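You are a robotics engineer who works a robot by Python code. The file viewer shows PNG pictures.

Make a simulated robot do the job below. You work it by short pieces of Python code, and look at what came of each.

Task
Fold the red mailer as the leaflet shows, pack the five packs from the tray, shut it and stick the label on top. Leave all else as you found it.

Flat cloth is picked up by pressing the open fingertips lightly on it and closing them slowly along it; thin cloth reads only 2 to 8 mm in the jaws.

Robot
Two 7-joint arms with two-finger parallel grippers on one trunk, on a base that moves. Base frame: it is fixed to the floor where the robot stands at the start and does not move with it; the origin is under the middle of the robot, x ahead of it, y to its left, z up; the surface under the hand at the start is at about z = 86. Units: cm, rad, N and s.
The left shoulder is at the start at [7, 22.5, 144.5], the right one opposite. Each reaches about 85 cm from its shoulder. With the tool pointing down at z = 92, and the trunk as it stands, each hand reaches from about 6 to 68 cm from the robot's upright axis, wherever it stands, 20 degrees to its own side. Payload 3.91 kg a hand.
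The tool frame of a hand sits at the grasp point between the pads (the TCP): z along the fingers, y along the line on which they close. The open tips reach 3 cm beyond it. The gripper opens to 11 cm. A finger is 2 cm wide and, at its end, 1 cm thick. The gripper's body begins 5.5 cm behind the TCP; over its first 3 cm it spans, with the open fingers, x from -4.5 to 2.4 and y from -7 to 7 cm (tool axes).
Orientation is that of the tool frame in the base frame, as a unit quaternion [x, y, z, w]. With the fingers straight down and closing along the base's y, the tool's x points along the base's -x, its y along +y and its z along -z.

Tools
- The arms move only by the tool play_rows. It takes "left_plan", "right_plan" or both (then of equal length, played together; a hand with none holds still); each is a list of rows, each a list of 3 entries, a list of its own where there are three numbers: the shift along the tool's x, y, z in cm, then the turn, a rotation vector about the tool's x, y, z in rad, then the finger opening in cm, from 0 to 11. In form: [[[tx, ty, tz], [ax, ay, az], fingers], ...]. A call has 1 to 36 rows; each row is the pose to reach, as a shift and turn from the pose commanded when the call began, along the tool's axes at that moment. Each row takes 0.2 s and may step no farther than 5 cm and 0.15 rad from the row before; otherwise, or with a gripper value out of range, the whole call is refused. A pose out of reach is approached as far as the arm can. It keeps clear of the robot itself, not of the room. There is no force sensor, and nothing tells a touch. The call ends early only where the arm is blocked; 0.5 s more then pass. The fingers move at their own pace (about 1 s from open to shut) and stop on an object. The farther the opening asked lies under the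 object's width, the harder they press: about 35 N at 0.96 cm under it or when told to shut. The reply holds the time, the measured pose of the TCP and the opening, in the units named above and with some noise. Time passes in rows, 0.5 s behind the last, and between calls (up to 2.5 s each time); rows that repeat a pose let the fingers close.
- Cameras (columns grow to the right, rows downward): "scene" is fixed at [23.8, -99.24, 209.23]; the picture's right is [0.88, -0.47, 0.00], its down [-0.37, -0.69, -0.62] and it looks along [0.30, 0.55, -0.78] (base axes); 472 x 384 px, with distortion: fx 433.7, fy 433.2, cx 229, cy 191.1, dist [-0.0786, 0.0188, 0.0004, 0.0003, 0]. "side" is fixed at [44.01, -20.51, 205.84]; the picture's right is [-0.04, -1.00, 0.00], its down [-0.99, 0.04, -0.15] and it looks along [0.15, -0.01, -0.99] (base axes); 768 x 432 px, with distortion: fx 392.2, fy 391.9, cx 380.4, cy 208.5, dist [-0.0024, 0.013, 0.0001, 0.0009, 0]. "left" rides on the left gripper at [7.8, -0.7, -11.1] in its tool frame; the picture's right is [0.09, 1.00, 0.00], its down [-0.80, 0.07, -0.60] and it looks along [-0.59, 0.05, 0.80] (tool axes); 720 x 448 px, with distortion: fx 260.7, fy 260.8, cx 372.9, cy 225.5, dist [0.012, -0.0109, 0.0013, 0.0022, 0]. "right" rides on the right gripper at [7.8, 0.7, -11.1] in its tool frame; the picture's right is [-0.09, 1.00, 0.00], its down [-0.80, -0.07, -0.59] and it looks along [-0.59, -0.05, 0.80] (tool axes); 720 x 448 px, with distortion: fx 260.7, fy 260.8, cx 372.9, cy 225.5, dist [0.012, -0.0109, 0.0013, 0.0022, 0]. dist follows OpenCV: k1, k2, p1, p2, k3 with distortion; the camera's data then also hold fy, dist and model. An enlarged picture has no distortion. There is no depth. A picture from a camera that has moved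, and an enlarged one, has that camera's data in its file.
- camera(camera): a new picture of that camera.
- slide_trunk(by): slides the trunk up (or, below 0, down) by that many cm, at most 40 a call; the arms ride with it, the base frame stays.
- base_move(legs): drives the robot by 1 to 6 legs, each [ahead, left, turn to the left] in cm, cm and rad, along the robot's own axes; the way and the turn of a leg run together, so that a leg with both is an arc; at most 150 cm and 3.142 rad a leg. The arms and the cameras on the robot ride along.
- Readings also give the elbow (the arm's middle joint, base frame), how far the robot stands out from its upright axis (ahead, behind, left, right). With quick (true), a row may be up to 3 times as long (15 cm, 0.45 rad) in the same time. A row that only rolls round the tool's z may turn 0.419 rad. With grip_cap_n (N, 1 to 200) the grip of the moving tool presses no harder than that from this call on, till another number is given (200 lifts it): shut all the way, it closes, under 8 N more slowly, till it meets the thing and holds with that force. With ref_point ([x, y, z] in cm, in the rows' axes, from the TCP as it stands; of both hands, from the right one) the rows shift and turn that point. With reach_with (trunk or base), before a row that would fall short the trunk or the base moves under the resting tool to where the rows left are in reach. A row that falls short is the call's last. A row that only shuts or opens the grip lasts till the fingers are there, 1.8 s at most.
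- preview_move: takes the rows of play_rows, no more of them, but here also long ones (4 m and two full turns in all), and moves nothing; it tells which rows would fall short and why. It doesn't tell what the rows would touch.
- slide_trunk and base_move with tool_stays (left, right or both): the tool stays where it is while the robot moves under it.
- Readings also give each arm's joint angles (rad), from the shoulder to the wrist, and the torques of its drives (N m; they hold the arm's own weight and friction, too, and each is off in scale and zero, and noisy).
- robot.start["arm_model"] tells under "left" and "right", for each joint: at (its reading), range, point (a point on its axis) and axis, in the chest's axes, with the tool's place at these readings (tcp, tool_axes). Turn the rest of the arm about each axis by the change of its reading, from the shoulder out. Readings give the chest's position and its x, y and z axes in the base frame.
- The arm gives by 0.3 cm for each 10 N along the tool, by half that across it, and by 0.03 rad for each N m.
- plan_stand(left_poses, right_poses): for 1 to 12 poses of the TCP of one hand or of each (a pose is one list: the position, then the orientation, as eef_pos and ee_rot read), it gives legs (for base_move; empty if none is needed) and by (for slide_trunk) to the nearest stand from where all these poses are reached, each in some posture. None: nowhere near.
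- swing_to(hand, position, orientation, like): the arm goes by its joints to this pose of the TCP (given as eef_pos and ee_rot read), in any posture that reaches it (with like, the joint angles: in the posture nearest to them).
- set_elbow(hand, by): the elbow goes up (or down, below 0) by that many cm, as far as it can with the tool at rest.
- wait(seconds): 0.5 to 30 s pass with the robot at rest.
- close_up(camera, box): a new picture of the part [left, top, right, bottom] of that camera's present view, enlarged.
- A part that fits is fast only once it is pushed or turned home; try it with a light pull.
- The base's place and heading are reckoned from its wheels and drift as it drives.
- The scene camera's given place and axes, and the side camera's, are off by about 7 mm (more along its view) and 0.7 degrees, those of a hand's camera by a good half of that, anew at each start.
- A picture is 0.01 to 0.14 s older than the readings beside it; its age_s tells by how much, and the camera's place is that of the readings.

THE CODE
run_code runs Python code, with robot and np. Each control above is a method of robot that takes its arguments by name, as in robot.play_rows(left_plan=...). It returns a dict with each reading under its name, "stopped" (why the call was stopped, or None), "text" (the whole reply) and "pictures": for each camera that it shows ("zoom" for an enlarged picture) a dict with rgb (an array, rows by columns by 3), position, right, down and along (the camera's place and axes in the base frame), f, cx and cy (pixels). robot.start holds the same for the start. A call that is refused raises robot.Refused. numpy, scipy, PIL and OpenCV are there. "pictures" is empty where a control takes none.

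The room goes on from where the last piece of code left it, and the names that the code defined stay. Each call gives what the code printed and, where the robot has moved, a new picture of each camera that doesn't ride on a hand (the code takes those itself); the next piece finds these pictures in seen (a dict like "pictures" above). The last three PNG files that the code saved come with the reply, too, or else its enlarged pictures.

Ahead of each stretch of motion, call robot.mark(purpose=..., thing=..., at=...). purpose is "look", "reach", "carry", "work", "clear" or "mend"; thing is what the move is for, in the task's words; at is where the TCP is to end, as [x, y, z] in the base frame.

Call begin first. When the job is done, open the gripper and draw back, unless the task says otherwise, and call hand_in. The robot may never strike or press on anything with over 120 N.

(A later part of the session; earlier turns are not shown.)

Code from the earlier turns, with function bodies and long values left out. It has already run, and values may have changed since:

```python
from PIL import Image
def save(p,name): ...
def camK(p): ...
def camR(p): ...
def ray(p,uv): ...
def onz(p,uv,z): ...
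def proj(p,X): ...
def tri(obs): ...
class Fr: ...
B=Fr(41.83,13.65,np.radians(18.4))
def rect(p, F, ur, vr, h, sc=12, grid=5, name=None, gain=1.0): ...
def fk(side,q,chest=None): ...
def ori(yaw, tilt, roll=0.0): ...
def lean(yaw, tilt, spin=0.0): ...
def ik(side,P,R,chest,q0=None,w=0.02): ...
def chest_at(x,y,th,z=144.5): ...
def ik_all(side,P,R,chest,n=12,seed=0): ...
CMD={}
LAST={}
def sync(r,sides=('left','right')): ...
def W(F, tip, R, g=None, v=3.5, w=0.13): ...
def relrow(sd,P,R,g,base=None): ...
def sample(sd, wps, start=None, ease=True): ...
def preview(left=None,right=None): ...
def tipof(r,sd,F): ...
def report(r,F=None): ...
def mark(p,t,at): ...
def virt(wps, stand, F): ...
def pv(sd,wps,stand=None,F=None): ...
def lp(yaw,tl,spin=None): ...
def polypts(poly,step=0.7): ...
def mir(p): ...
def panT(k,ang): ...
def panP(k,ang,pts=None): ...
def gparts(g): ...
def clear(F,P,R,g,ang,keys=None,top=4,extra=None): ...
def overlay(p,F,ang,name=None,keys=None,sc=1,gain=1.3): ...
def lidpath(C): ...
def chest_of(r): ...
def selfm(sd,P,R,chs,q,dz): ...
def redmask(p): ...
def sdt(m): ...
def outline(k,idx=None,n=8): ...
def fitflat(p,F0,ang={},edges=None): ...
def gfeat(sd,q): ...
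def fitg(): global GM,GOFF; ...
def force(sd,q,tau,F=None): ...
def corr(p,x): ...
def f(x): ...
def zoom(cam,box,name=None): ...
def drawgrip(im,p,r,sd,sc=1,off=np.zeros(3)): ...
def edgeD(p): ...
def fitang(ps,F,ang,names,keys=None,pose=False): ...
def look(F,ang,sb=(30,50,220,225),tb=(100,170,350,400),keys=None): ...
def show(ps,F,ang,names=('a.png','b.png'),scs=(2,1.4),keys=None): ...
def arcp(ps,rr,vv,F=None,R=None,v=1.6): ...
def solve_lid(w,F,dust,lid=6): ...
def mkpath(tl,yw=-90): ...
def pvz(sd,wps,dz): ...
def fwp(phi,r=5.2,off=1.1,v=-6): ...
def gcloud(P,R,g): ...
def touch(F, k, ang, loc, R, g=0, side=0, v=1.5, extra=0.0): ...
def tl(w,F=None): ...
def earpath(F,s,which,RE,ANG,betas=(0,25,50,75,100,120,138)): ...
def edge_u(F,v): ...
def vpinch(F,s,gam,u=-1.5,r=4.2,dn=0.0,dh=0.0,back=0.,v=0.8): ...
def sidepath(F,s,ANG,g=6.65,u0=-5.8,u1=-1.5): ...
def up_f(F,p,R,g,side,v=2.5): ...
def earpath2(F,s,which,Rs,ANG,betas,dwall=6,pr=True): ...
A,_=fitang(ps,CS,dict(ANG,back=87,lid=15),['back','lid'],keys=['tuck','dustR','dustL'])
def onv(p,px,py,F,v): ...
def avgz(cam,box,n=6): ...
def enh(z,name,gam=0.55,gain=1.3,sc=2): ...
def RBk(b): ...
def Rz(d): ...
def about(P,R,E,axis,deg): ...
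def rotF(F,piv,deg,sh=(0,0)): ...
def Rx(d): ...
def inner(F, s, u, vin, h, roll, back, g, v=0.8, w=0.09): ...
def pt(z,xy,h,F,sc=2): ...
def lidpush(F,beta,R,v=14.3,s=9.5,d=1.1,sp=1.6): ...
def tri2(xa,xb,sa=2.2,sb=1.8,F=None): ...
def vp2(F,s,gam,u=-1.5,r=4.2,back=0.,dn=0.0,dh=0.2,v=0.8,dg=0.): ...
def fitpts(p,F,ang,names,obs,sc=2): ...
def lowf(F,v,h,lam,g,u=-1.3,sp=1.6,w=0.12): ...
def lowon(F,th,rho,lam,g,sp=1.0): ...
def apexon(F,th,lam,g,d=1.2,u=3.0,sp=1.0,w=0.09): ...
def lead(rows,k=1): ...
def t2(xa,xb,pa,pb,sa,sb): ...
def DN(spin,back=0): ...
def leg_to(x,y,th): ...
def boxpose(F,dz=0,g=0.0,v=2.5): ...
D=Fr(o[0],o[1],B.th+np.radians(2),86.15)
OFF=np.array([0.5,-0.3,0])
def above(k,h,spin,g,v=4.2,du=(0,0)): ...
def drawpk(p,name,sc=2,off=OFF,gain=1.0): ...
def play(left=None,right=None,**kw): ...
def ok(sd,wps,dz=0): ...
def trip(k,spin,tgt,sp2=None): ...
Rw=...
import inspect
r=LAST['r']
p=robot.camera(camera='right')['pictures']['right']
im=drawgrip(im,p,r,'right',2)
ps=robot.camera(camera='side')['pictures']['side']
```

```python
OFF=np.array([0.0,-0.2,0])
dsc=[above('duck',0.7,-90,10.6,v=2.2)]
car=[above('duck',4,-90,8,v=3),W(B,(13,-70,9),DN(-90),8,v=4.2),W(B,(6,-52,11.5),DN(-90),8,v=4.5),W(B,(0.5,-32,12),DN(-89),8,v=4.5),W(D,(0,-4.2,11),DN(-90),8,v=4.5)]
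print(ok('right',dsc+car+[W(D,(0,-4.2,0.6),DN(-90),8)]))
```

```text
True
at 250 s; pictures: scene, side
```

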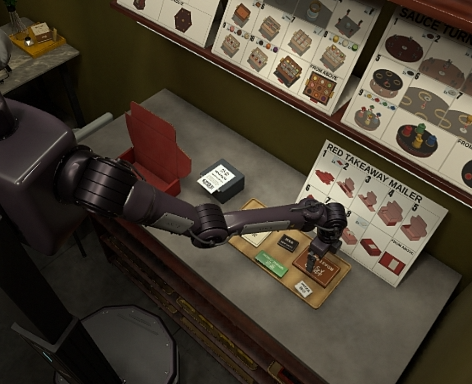

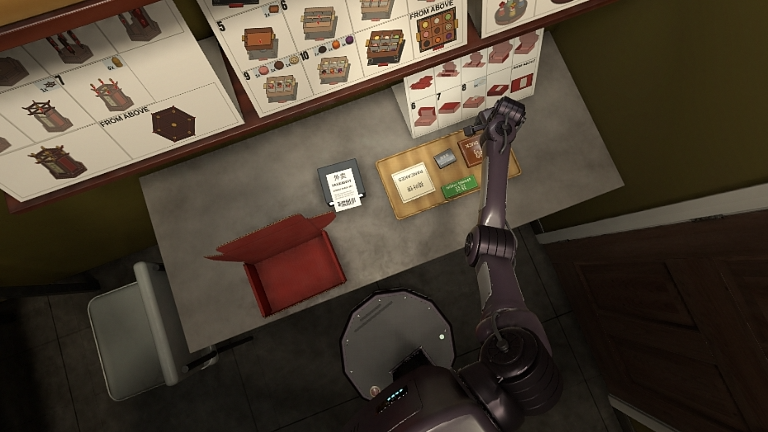

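```python
mark('reach','roast duck pack',dsc[-1])
rows=sample('right',[above('duck',3.5,-90,10.6,v=2.2),above('duck',0.7,-90,10.6,v=1.6)])
P,R,g=rows[-1]
r=play(right=rows,quiet=True)
print(force('right',r['right_joint angles'],r['right_joint torques'],B),tipof(r,'right',B))
p=robot.camera(camera='right')['pictures']['right']
Image.fromarray(np.asarray(p['rgb'])).resize((1440,896),Image.BICUBIC).save('a.png')
r=play(right=[(P,R,7.6)],grip_cap_n=20,quiet=True); report(r,B)
p=robot.camera(camera='right')['pictures']['right']
Image.fromarray(np.asarray(p['rgb'])).resize((1440,896),Image.BICUBIC).save('b.png')
```

```text
[ 2.  -0.2 -1.3] [ 15.4113725  -76.27713709   0.61002398]
left tip [-24.54  20.51  33.82] dev [ 0.1  -0.15  0.05] drot [ 0.    -0.001 -0.002] g 3.23 elbow [-63.  18.  62.] 
    q [1.246, 2.093, -1.511, 1.963, -0.902, 0.866, 1.496] tau [1.5, 4.55, 5.31, -0.58, 0.52, 0.93, -0.02]
right tip [ 15.26 -76.42   0.67] dev [-0.05 -0.09 -0.03] drot [-0.004  0.002 -0.004] g 8.99 elbow [-12. -57.  36.] 
    q [0.534, 0.468, 0.773, 0.555, 0.241, -1.236, 0.761] tau [17.76, 9.52, -0.51, 6.6, -0.2, -0.18, -0.15]
t 252.9 stopped None chest z 144.03 base [9.42, -26.38, 0.609]
at 253 s; pictures: scene, side, a.png, b.png
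```

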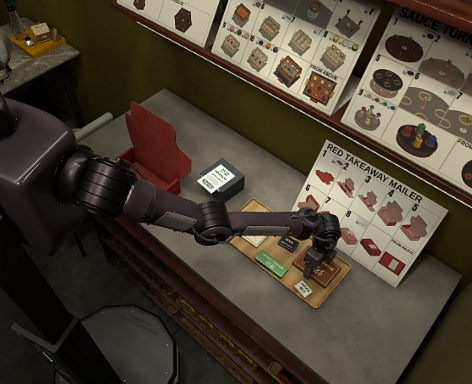

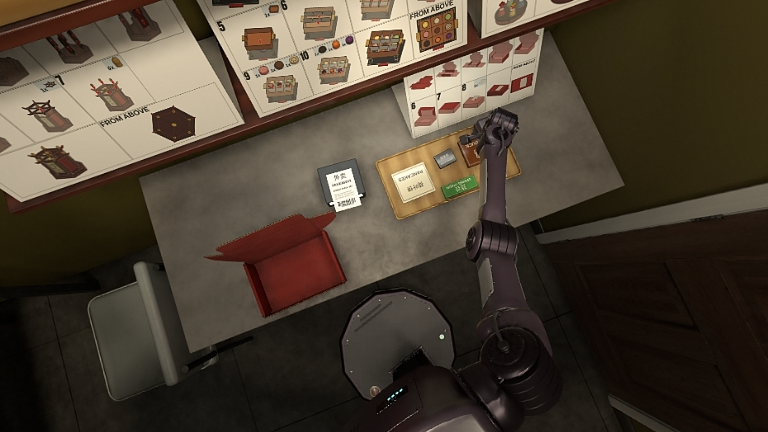

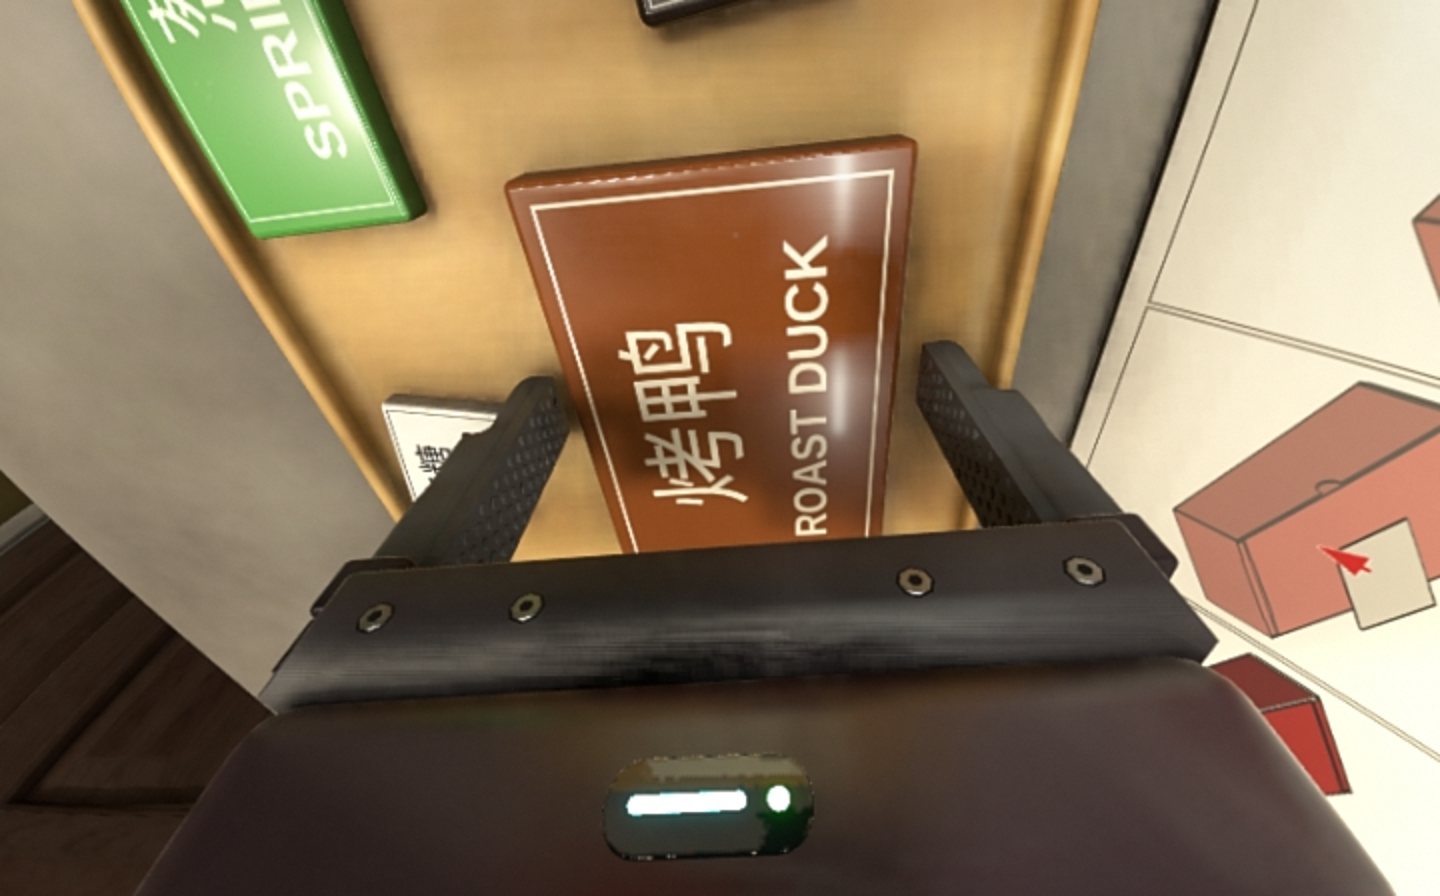

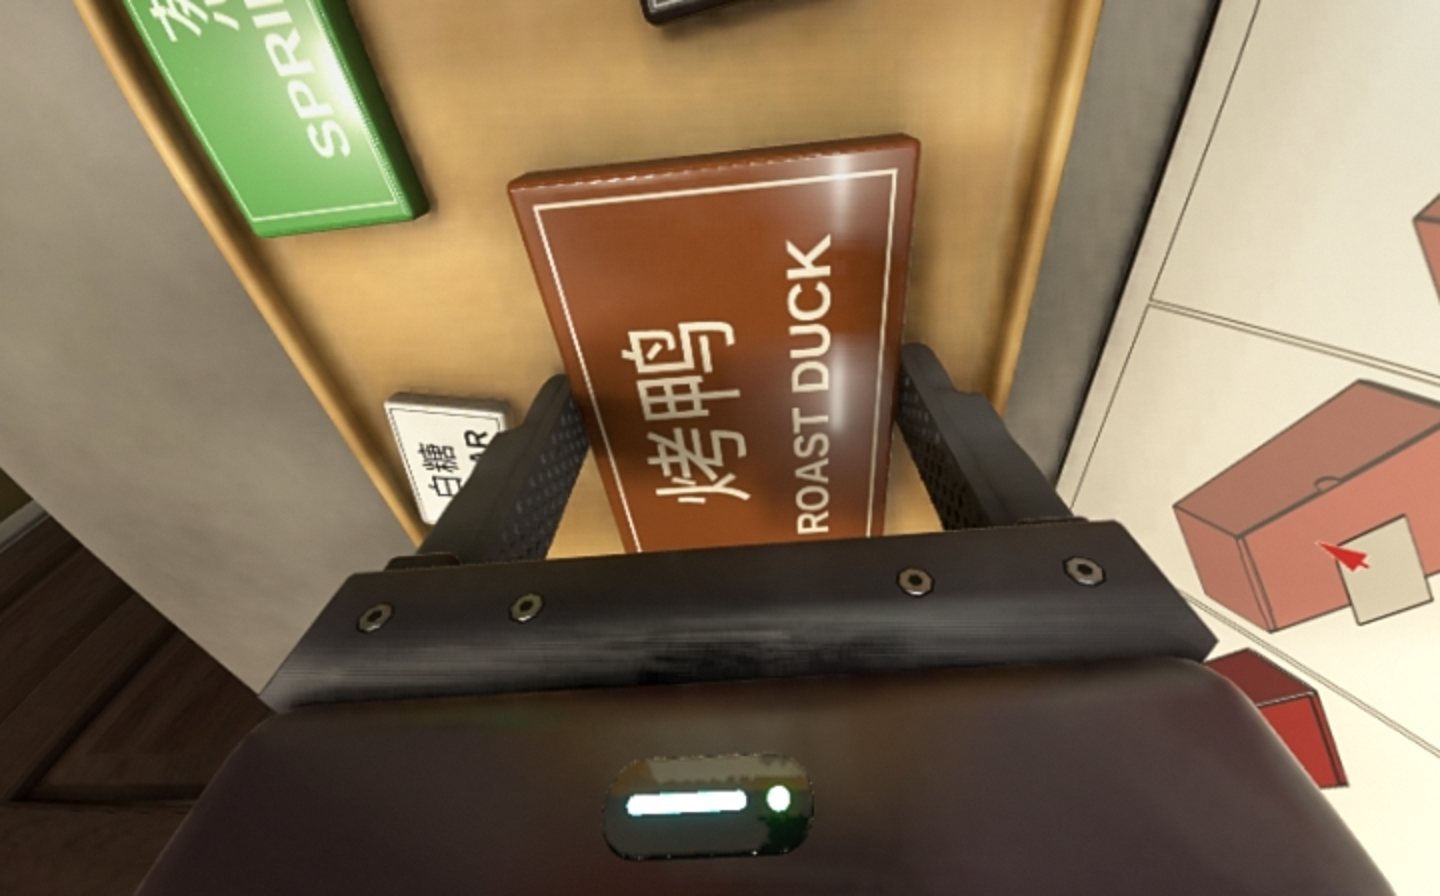

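```python
def via(g,spin0=-90):
    return [W(B,(5,-52,11.5),DN(-90+(spin0+90)*0.5),g,v=4.5),W(B,(0.0,-37,12),DN(-89),g,v=4.5)]
car=[above('duck',4,-90,7.6,v=2.5),W(B,(13,-71,9),DN(-90),7.6,v=4.0)]+via(7.6)+[W(D,(-0.2,-4.0,10.5),DN(-90),7.6,v=4.2)]
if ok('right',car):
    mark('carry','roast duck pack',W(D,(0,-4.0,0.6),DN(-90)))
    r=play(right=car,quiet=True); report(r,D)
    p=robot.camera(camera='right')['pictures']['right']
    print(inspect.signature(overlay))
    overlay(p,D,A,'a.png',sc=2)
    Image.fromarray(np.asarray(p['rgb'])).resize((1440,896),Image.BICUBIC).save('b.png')
```

```text
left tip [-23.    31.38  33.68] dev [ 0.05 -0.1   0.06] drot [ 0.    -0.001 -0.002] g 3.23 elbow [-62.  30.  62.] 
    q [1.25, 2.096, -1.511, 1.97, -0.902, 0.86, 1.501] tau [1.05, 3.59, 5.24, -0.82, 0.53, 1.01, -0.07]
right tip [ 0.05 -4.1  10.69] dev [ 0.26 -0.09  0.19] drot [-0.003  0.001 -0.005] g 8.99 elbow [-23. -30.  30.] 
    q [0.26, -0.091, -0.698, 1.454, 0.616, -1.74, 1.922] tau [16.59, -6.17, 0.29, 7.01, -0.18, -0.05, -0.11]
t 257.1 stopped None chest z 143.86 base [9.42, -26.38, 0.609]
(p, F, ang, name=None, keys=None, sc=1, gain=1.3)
at 257 s; pictures: scene, side, a.png, b.png
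```

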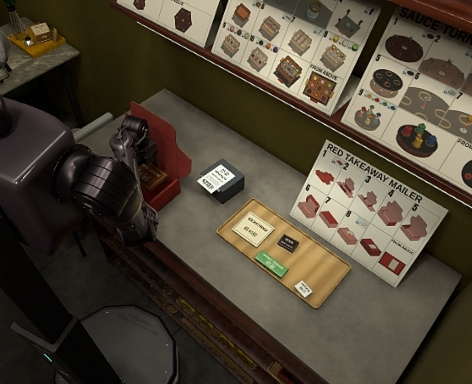

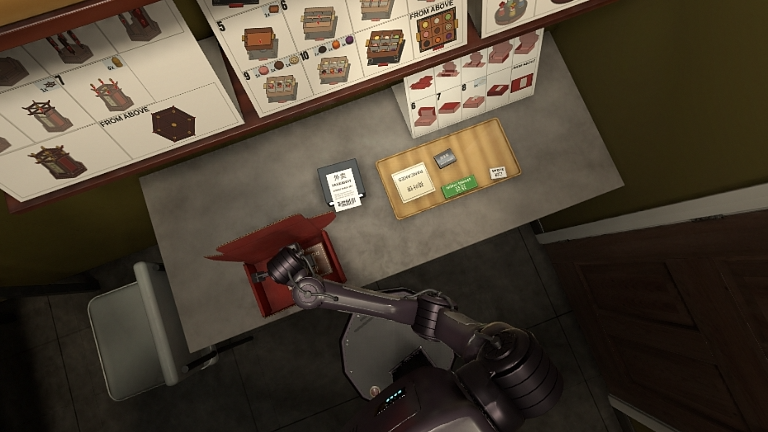

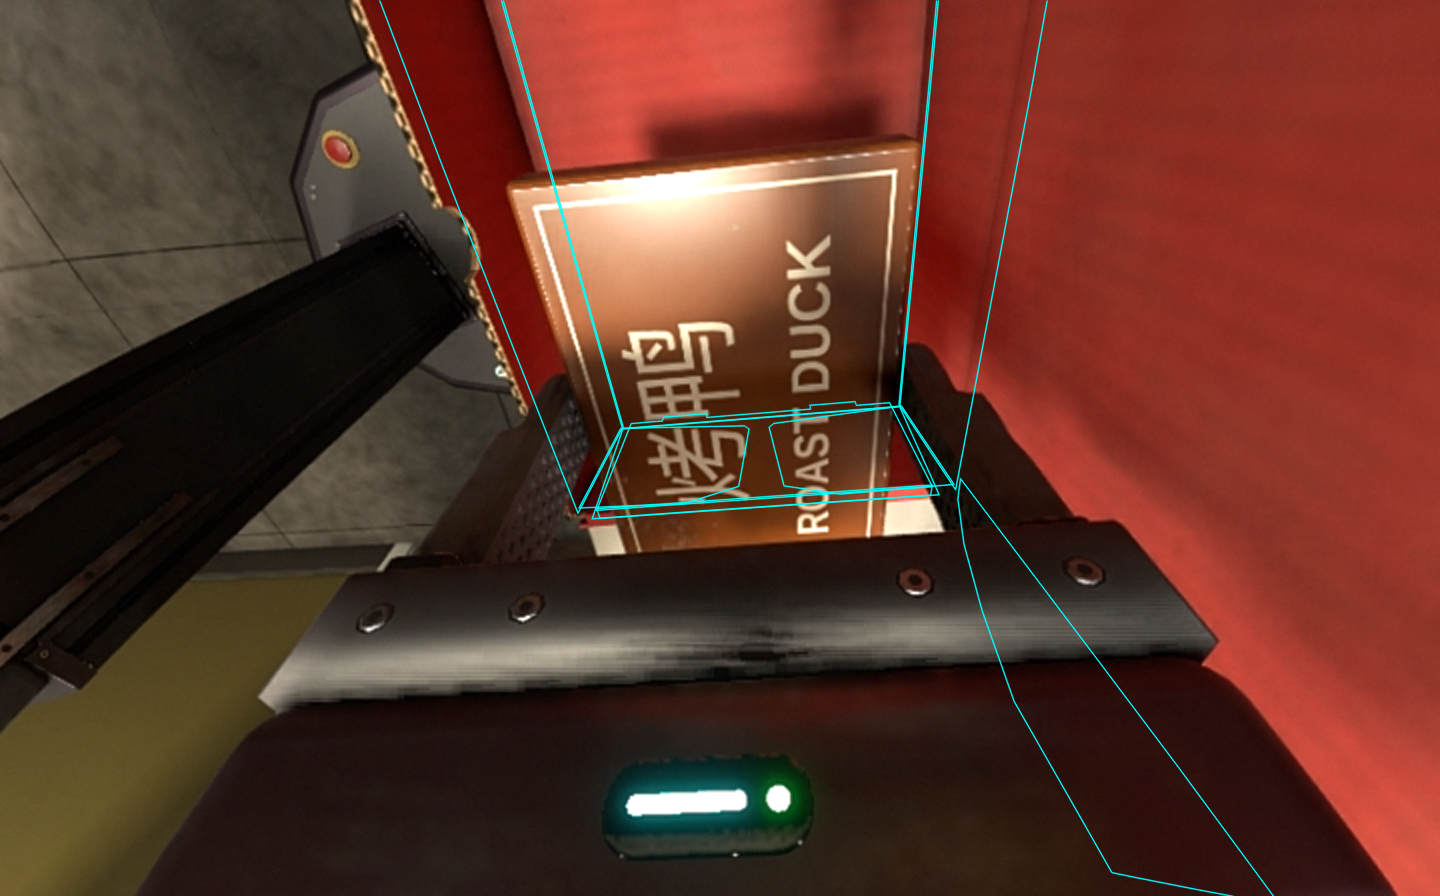

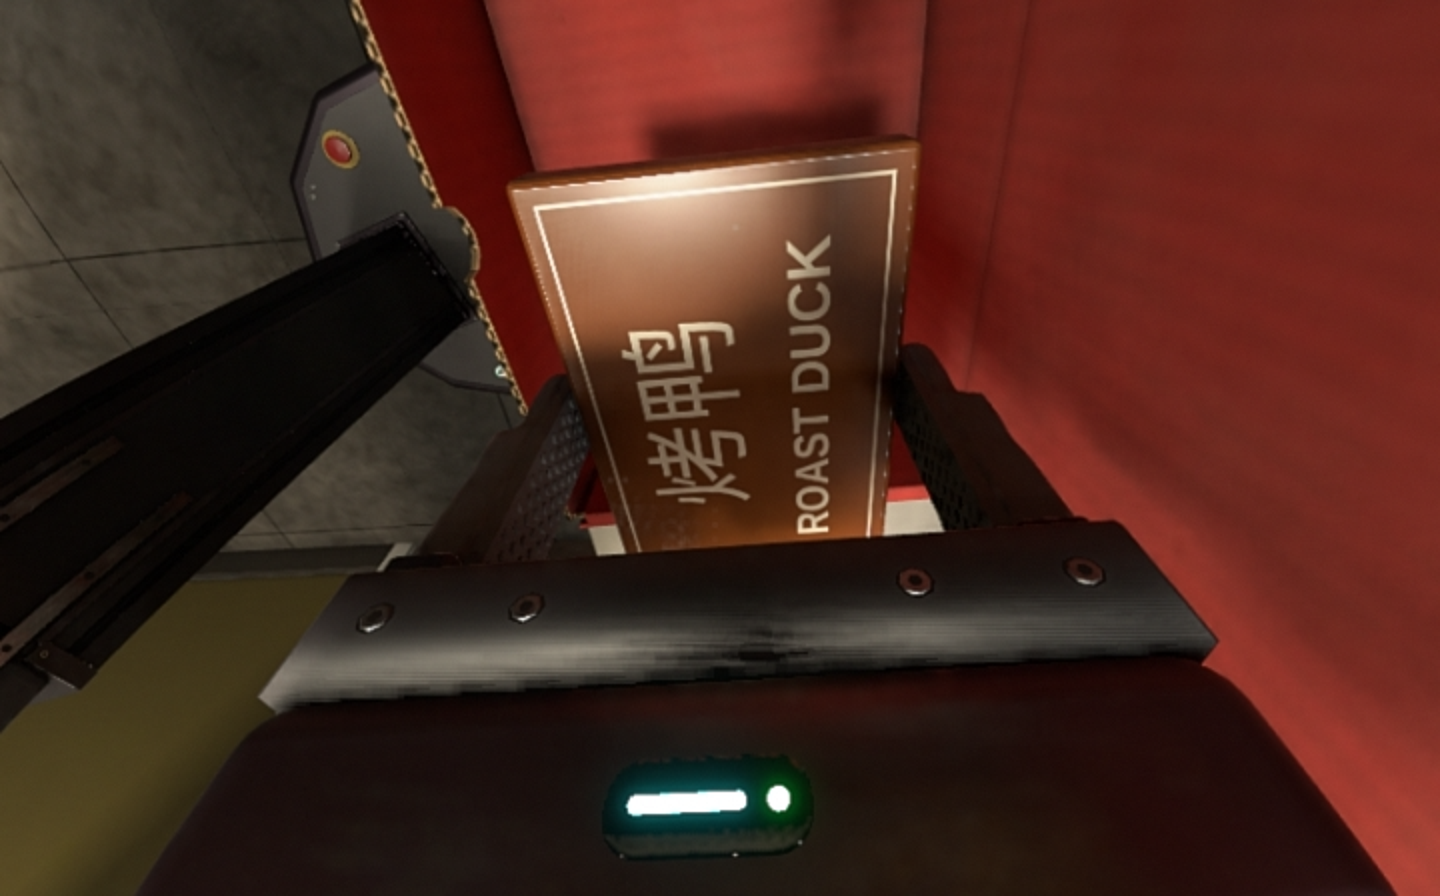

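```python
DO=np.array([-0.45,0,0])
def box(u,v,h,spin,g,vv=3.5): return W(D,np.array([u,v,h])+DO,DN(spin),g,v=vv,w=0.14)
dn=[box(0,-4.0,3,-90,7.6,3.0),box(0,-4.0,0.5,-90,7.6,1.3)]
if ok('right',dn):
    r=play(right=dn,quiet=True); print(tipof(r,'right',D),force('right',r['right_joint angles'],r['right_joint torques'],D))
    P,R,g=CMD['right']
    mark('clear','roast duck pack',box(0,-4,10,-90,10.6))
    r=play(right=[(P,R,10.6)],quiet=True); print(r['right_gripper_width'])
    p=robot.camera(camera='right')['pictures']['right']; overlay(p,D,A,'a.png',sc=2)
    go=[box(0,-4,10,-90,10.6,3.8),W(B,(0,-24,11.5),DN(-89),11,v=4.5),W(B,(0.5,-37,11),DN(-89),11,v=4.5),W(B,(7,-48,9),DN(-89),11,v=4.5),above('pancakes',4.5,-90,11)]
    print(ok('right',go+[above('pancakes',0.6,-90,11)]))
```

```text
[-0.40011588 -4.01929671  0.48002998] [ 2.2 -2.   0.9]
10.59
True
at 261 s; pictures: scene, side, a.png
```

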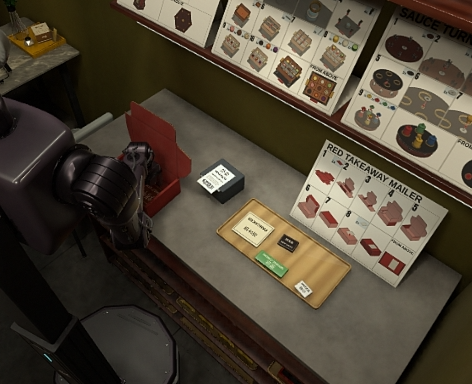

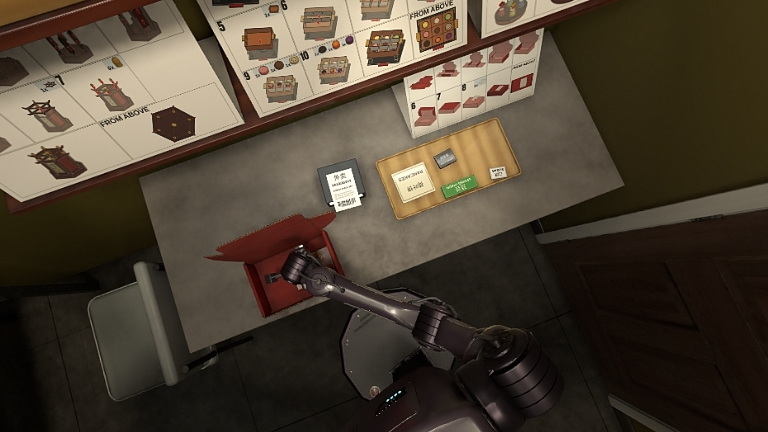

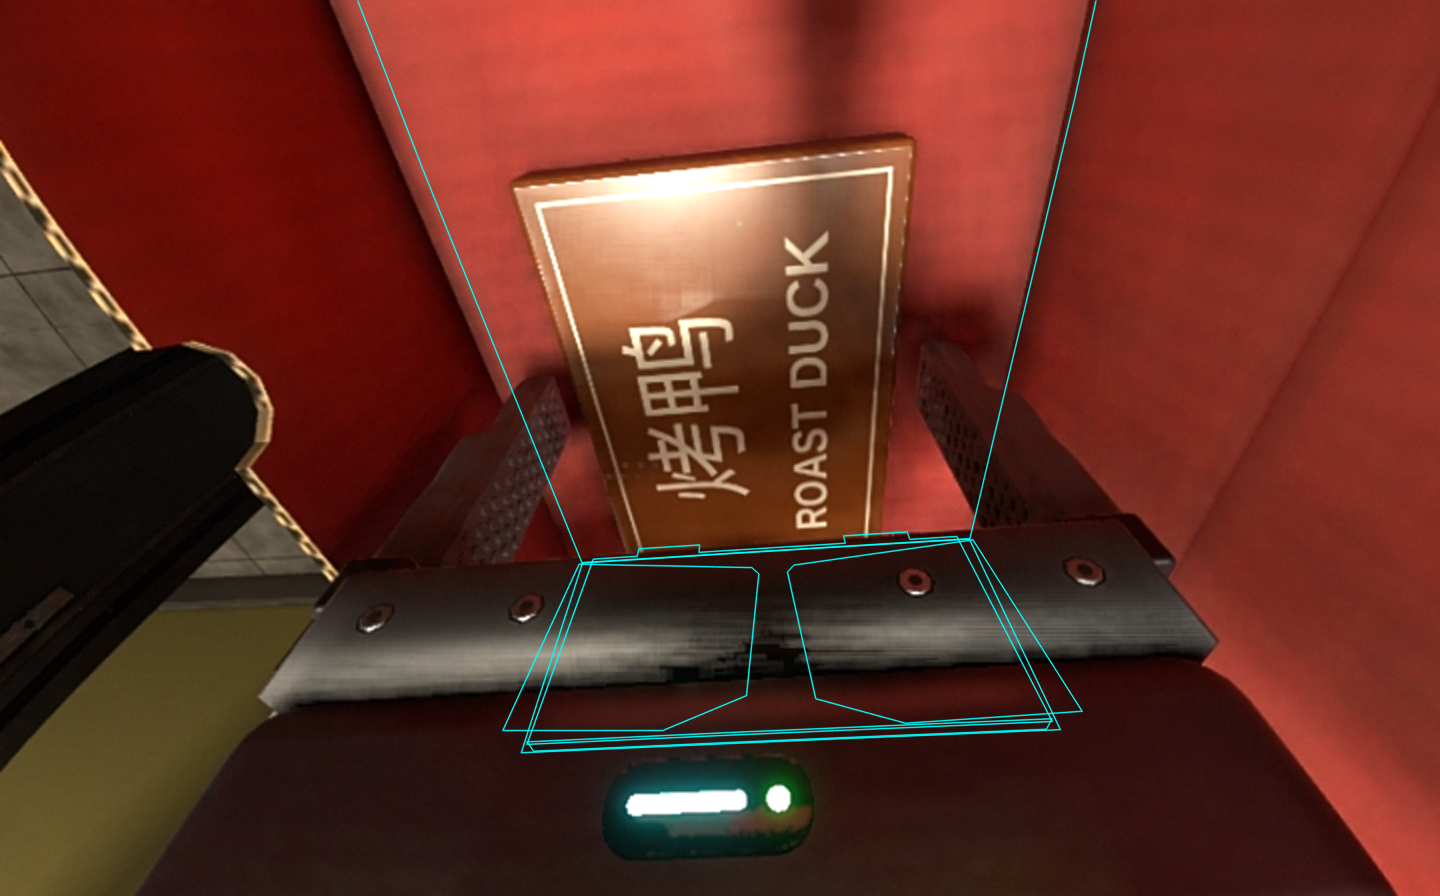

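```python
mark('reach','pancakes pack',above('pancakes',0.6,-90,11))
r=play(right=go,quiet=True); report(r,B)
p=robot.camera(camera='right')['pictures']['right']
im=drawpk(p,'a.png',2,off=OFF+np.array([-0.3,0,0]))
im=drawgrip(im,p,r,'right',2); Image.fromarray(im).save('a.png')
```

```text
left tip [-24.51  20.46  33.68] dev [ 0.12 -0.2  -0.09] drot [ 0.001 -0.003 -0.003] g 3.23 elbow [-63.  18.  62.] 
    q [1.248, 2.093, -1.513, 1.963, -0.901, 0.862, 1.497] tau [1.56, 4.62, 5.28, -0.44, 0.53, 0.96, -0.03]
right tip [ 12.61 -52.19   4.6 ] dev [ 0.06 -0.01  0.1 ] drot [-0.002 -0.001 -0.005] g 10.94 elbow [-23. -48.  29.] 
    q [0.157, 0.07, 0.401, 1.393, -0.014, -1.564, 1.45] tau [14.42, 3.14, -0.16, 7.34, -0.08, -0.1, -0.12]
t 264.9 stopped None chest z 144.14 base [9.42, -26.38, 0.609]
at 265 s; pictures: scene, side, a.png
```

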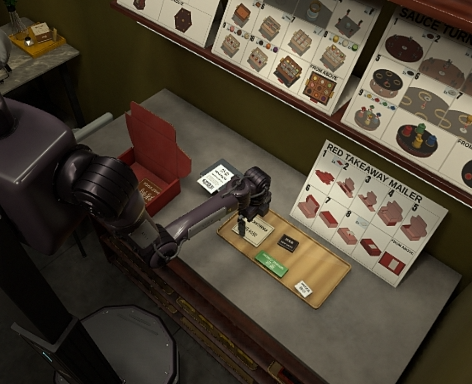

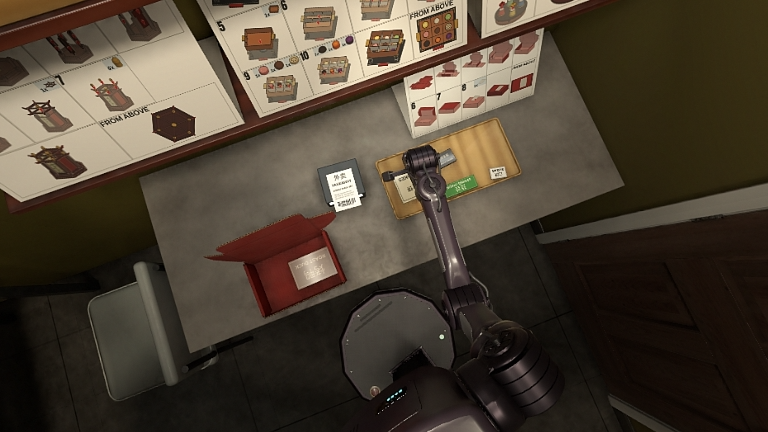

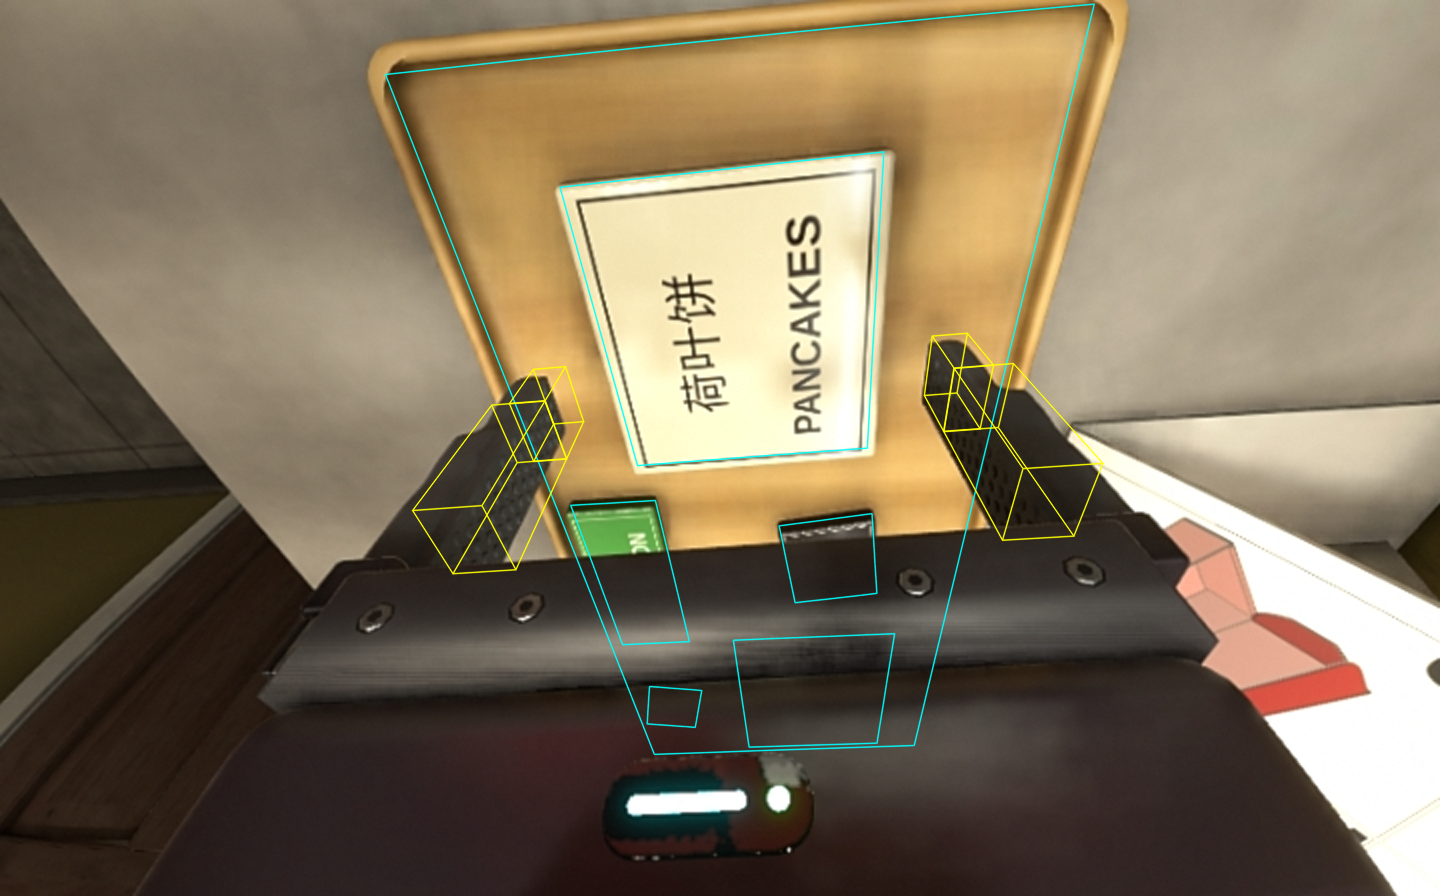

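```python
rows=sample('right',[above('pancakes',3,-90,11,v=2.0),above('pancakes',0.6,-90,11,v=1.3)])
P,R,g=rows[-1]
r=play(right=rows,quiet=True)
f=force('right',r['right_joint angles'],r['right_joint torques'],B); t=tipof(r,'right',B); print(f,t)
p=robot.camera(camera='right')['pictures']['right']
Image.fromarray(np.asarray(p['rgb'])).resize((1440,896),Image.BICUBIC).save('a.png')
if t[2]<0.8:
    r=play(right=[(P,R,8.4)],grip_cap_n=15,quiet=True); report(r,B)
    p=robot.camera(camera='right')['pictures']['right']
    Image.fromarray(np.asarray(p['rgb'])).resize((1440,896),Image.BICUBIC).save('b.png')
```

```text
[ 1.3 -0.4 -0.1] [ 12.5517075  -52.22536383   0.620006  ]
left tip [-24.51  20.46  33.67] dev [ 0.12 -0.2  -0.1 ] drot [-0.    -0.002  0.001] g 3.23 elbow [-63.  18.  62.] 
    q [1.248, 2.091, -1.515, 1.963, -0.901, 0.862, 1.497] tau [1.5, 3.74, 5.4, -0.66, 0.52, 0.9, -0.01]
right tip [ 12.56 -52.32   0.72] dev [ 0.01 -0.15  0.12] drot [ 0.001 -0.002 -0.   ] g 9.95 elbow [-23. -48.  29.] 
    q [0.169, 0.072, 0.407, 1.269, -0.01, -1.449, 1.435] tau [15.14, 2.87, -0.08, 6.89, -0.24, -0.07, -0.19]
t 267.2 stopped None chest z 144.14 base [9.42, -26.38, 0.609]
at 267 s; pictures: scene, side, a.png, b.png
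```

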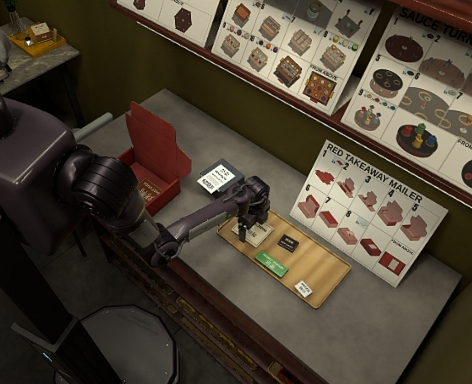

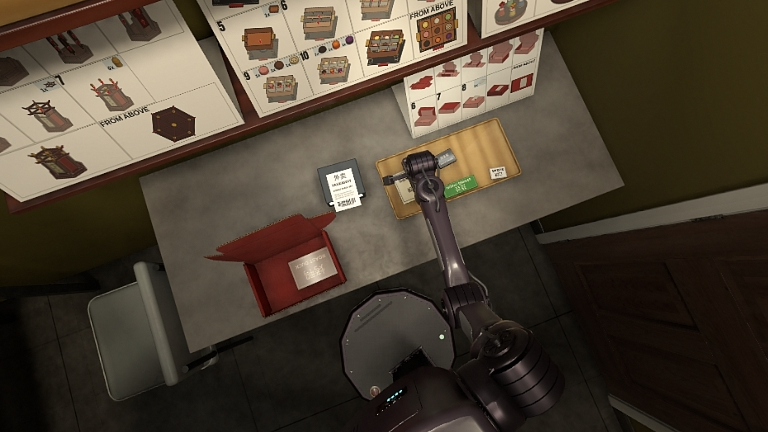

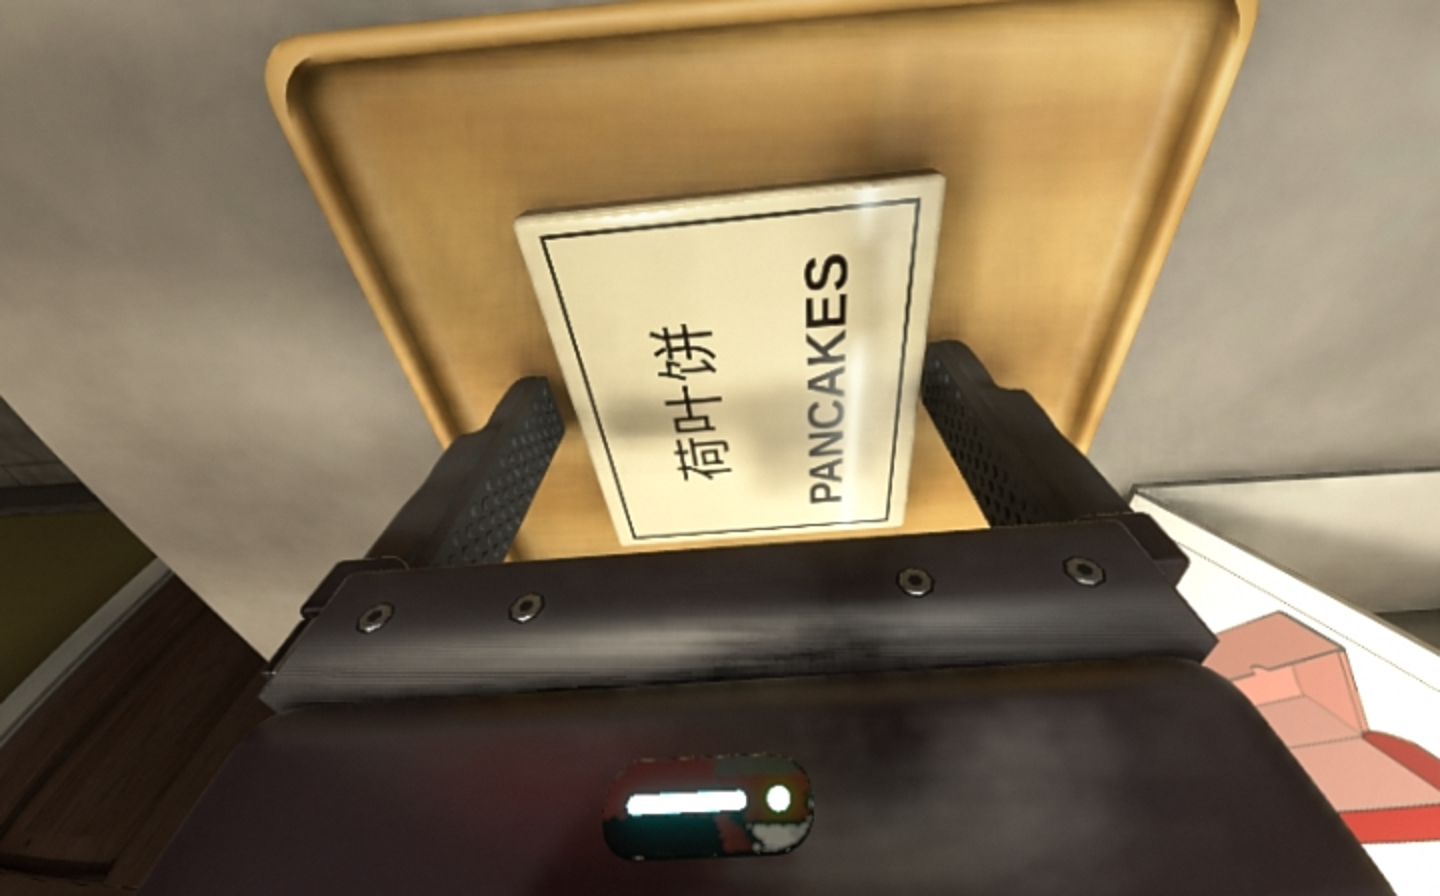

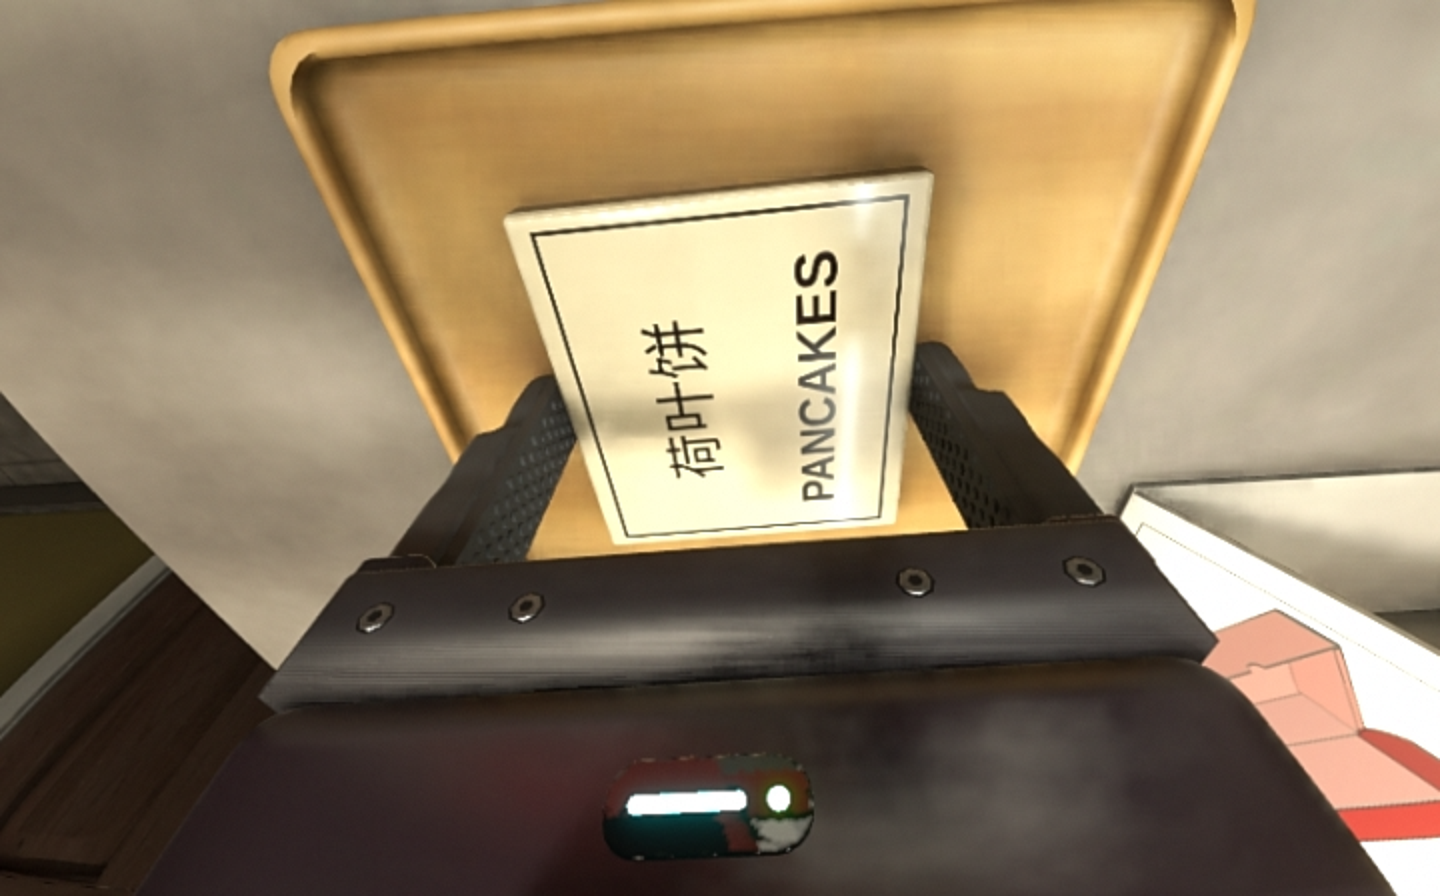

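```python
g=8.4
car=[above('pancakes',3.5,-90,g,v=2.5),W(B,(7,-47,10),DN(-89),g,v=4.0),W(B,(0,-37,11.5),DN(-89),g,v=4.4),box(0,-10,11,-90,g,4.4),box(0,-4.2,10,-90,g,3.5),box(0,-4.0,4.5,-90,g,3.0),box(0,-4.0,1.95,-90,g,1.3)]
go=[box(0,-4,10,-90,11,3.8),W(B,(0,-24,11.5),DN(-89),9,v=4.5),W(B,(0.5,-37,11),DN(-88),6.6,v=4.5),W(B,(8,-52,9),DN(-86),6.6,v=4.5),above('sauce',4.5,-90,6.6)]
if ok('right',car+go+[above('sauce',0.6,-90,6.6)]):
    mark('carry','pancakes pack',car[-1])
    r=play(right=car,quiet=True); print(tipof(r,'right',D),force('right',r['right_joint angles'],r['right_joint torques'],D),r['right_gripper_width'])
    p=robot.camera(camera='right')['pictures']['right']; overlay(p,D,A,'a.png',sc=2)
    if not r['stopped'] and r['right_gripper_width']>9.5:
        P,R,g=CMD['right']
        mark('clear','pancakes pack',go[0])
        r=play(right=[(P,R,11)],quiet=True); print(r['right_gripper_width'])
        p=robot.camera(camera='right')['pictures']['right']; overlay(p,D,A,'b.png',sc=2)
```

```text
[-0.46610177 -3.97327435  2.05002401] [ 1.4 -2.2  1.9] 9.95
11.0
at 272 s; pictures: scene, side, a.png, b.png
```

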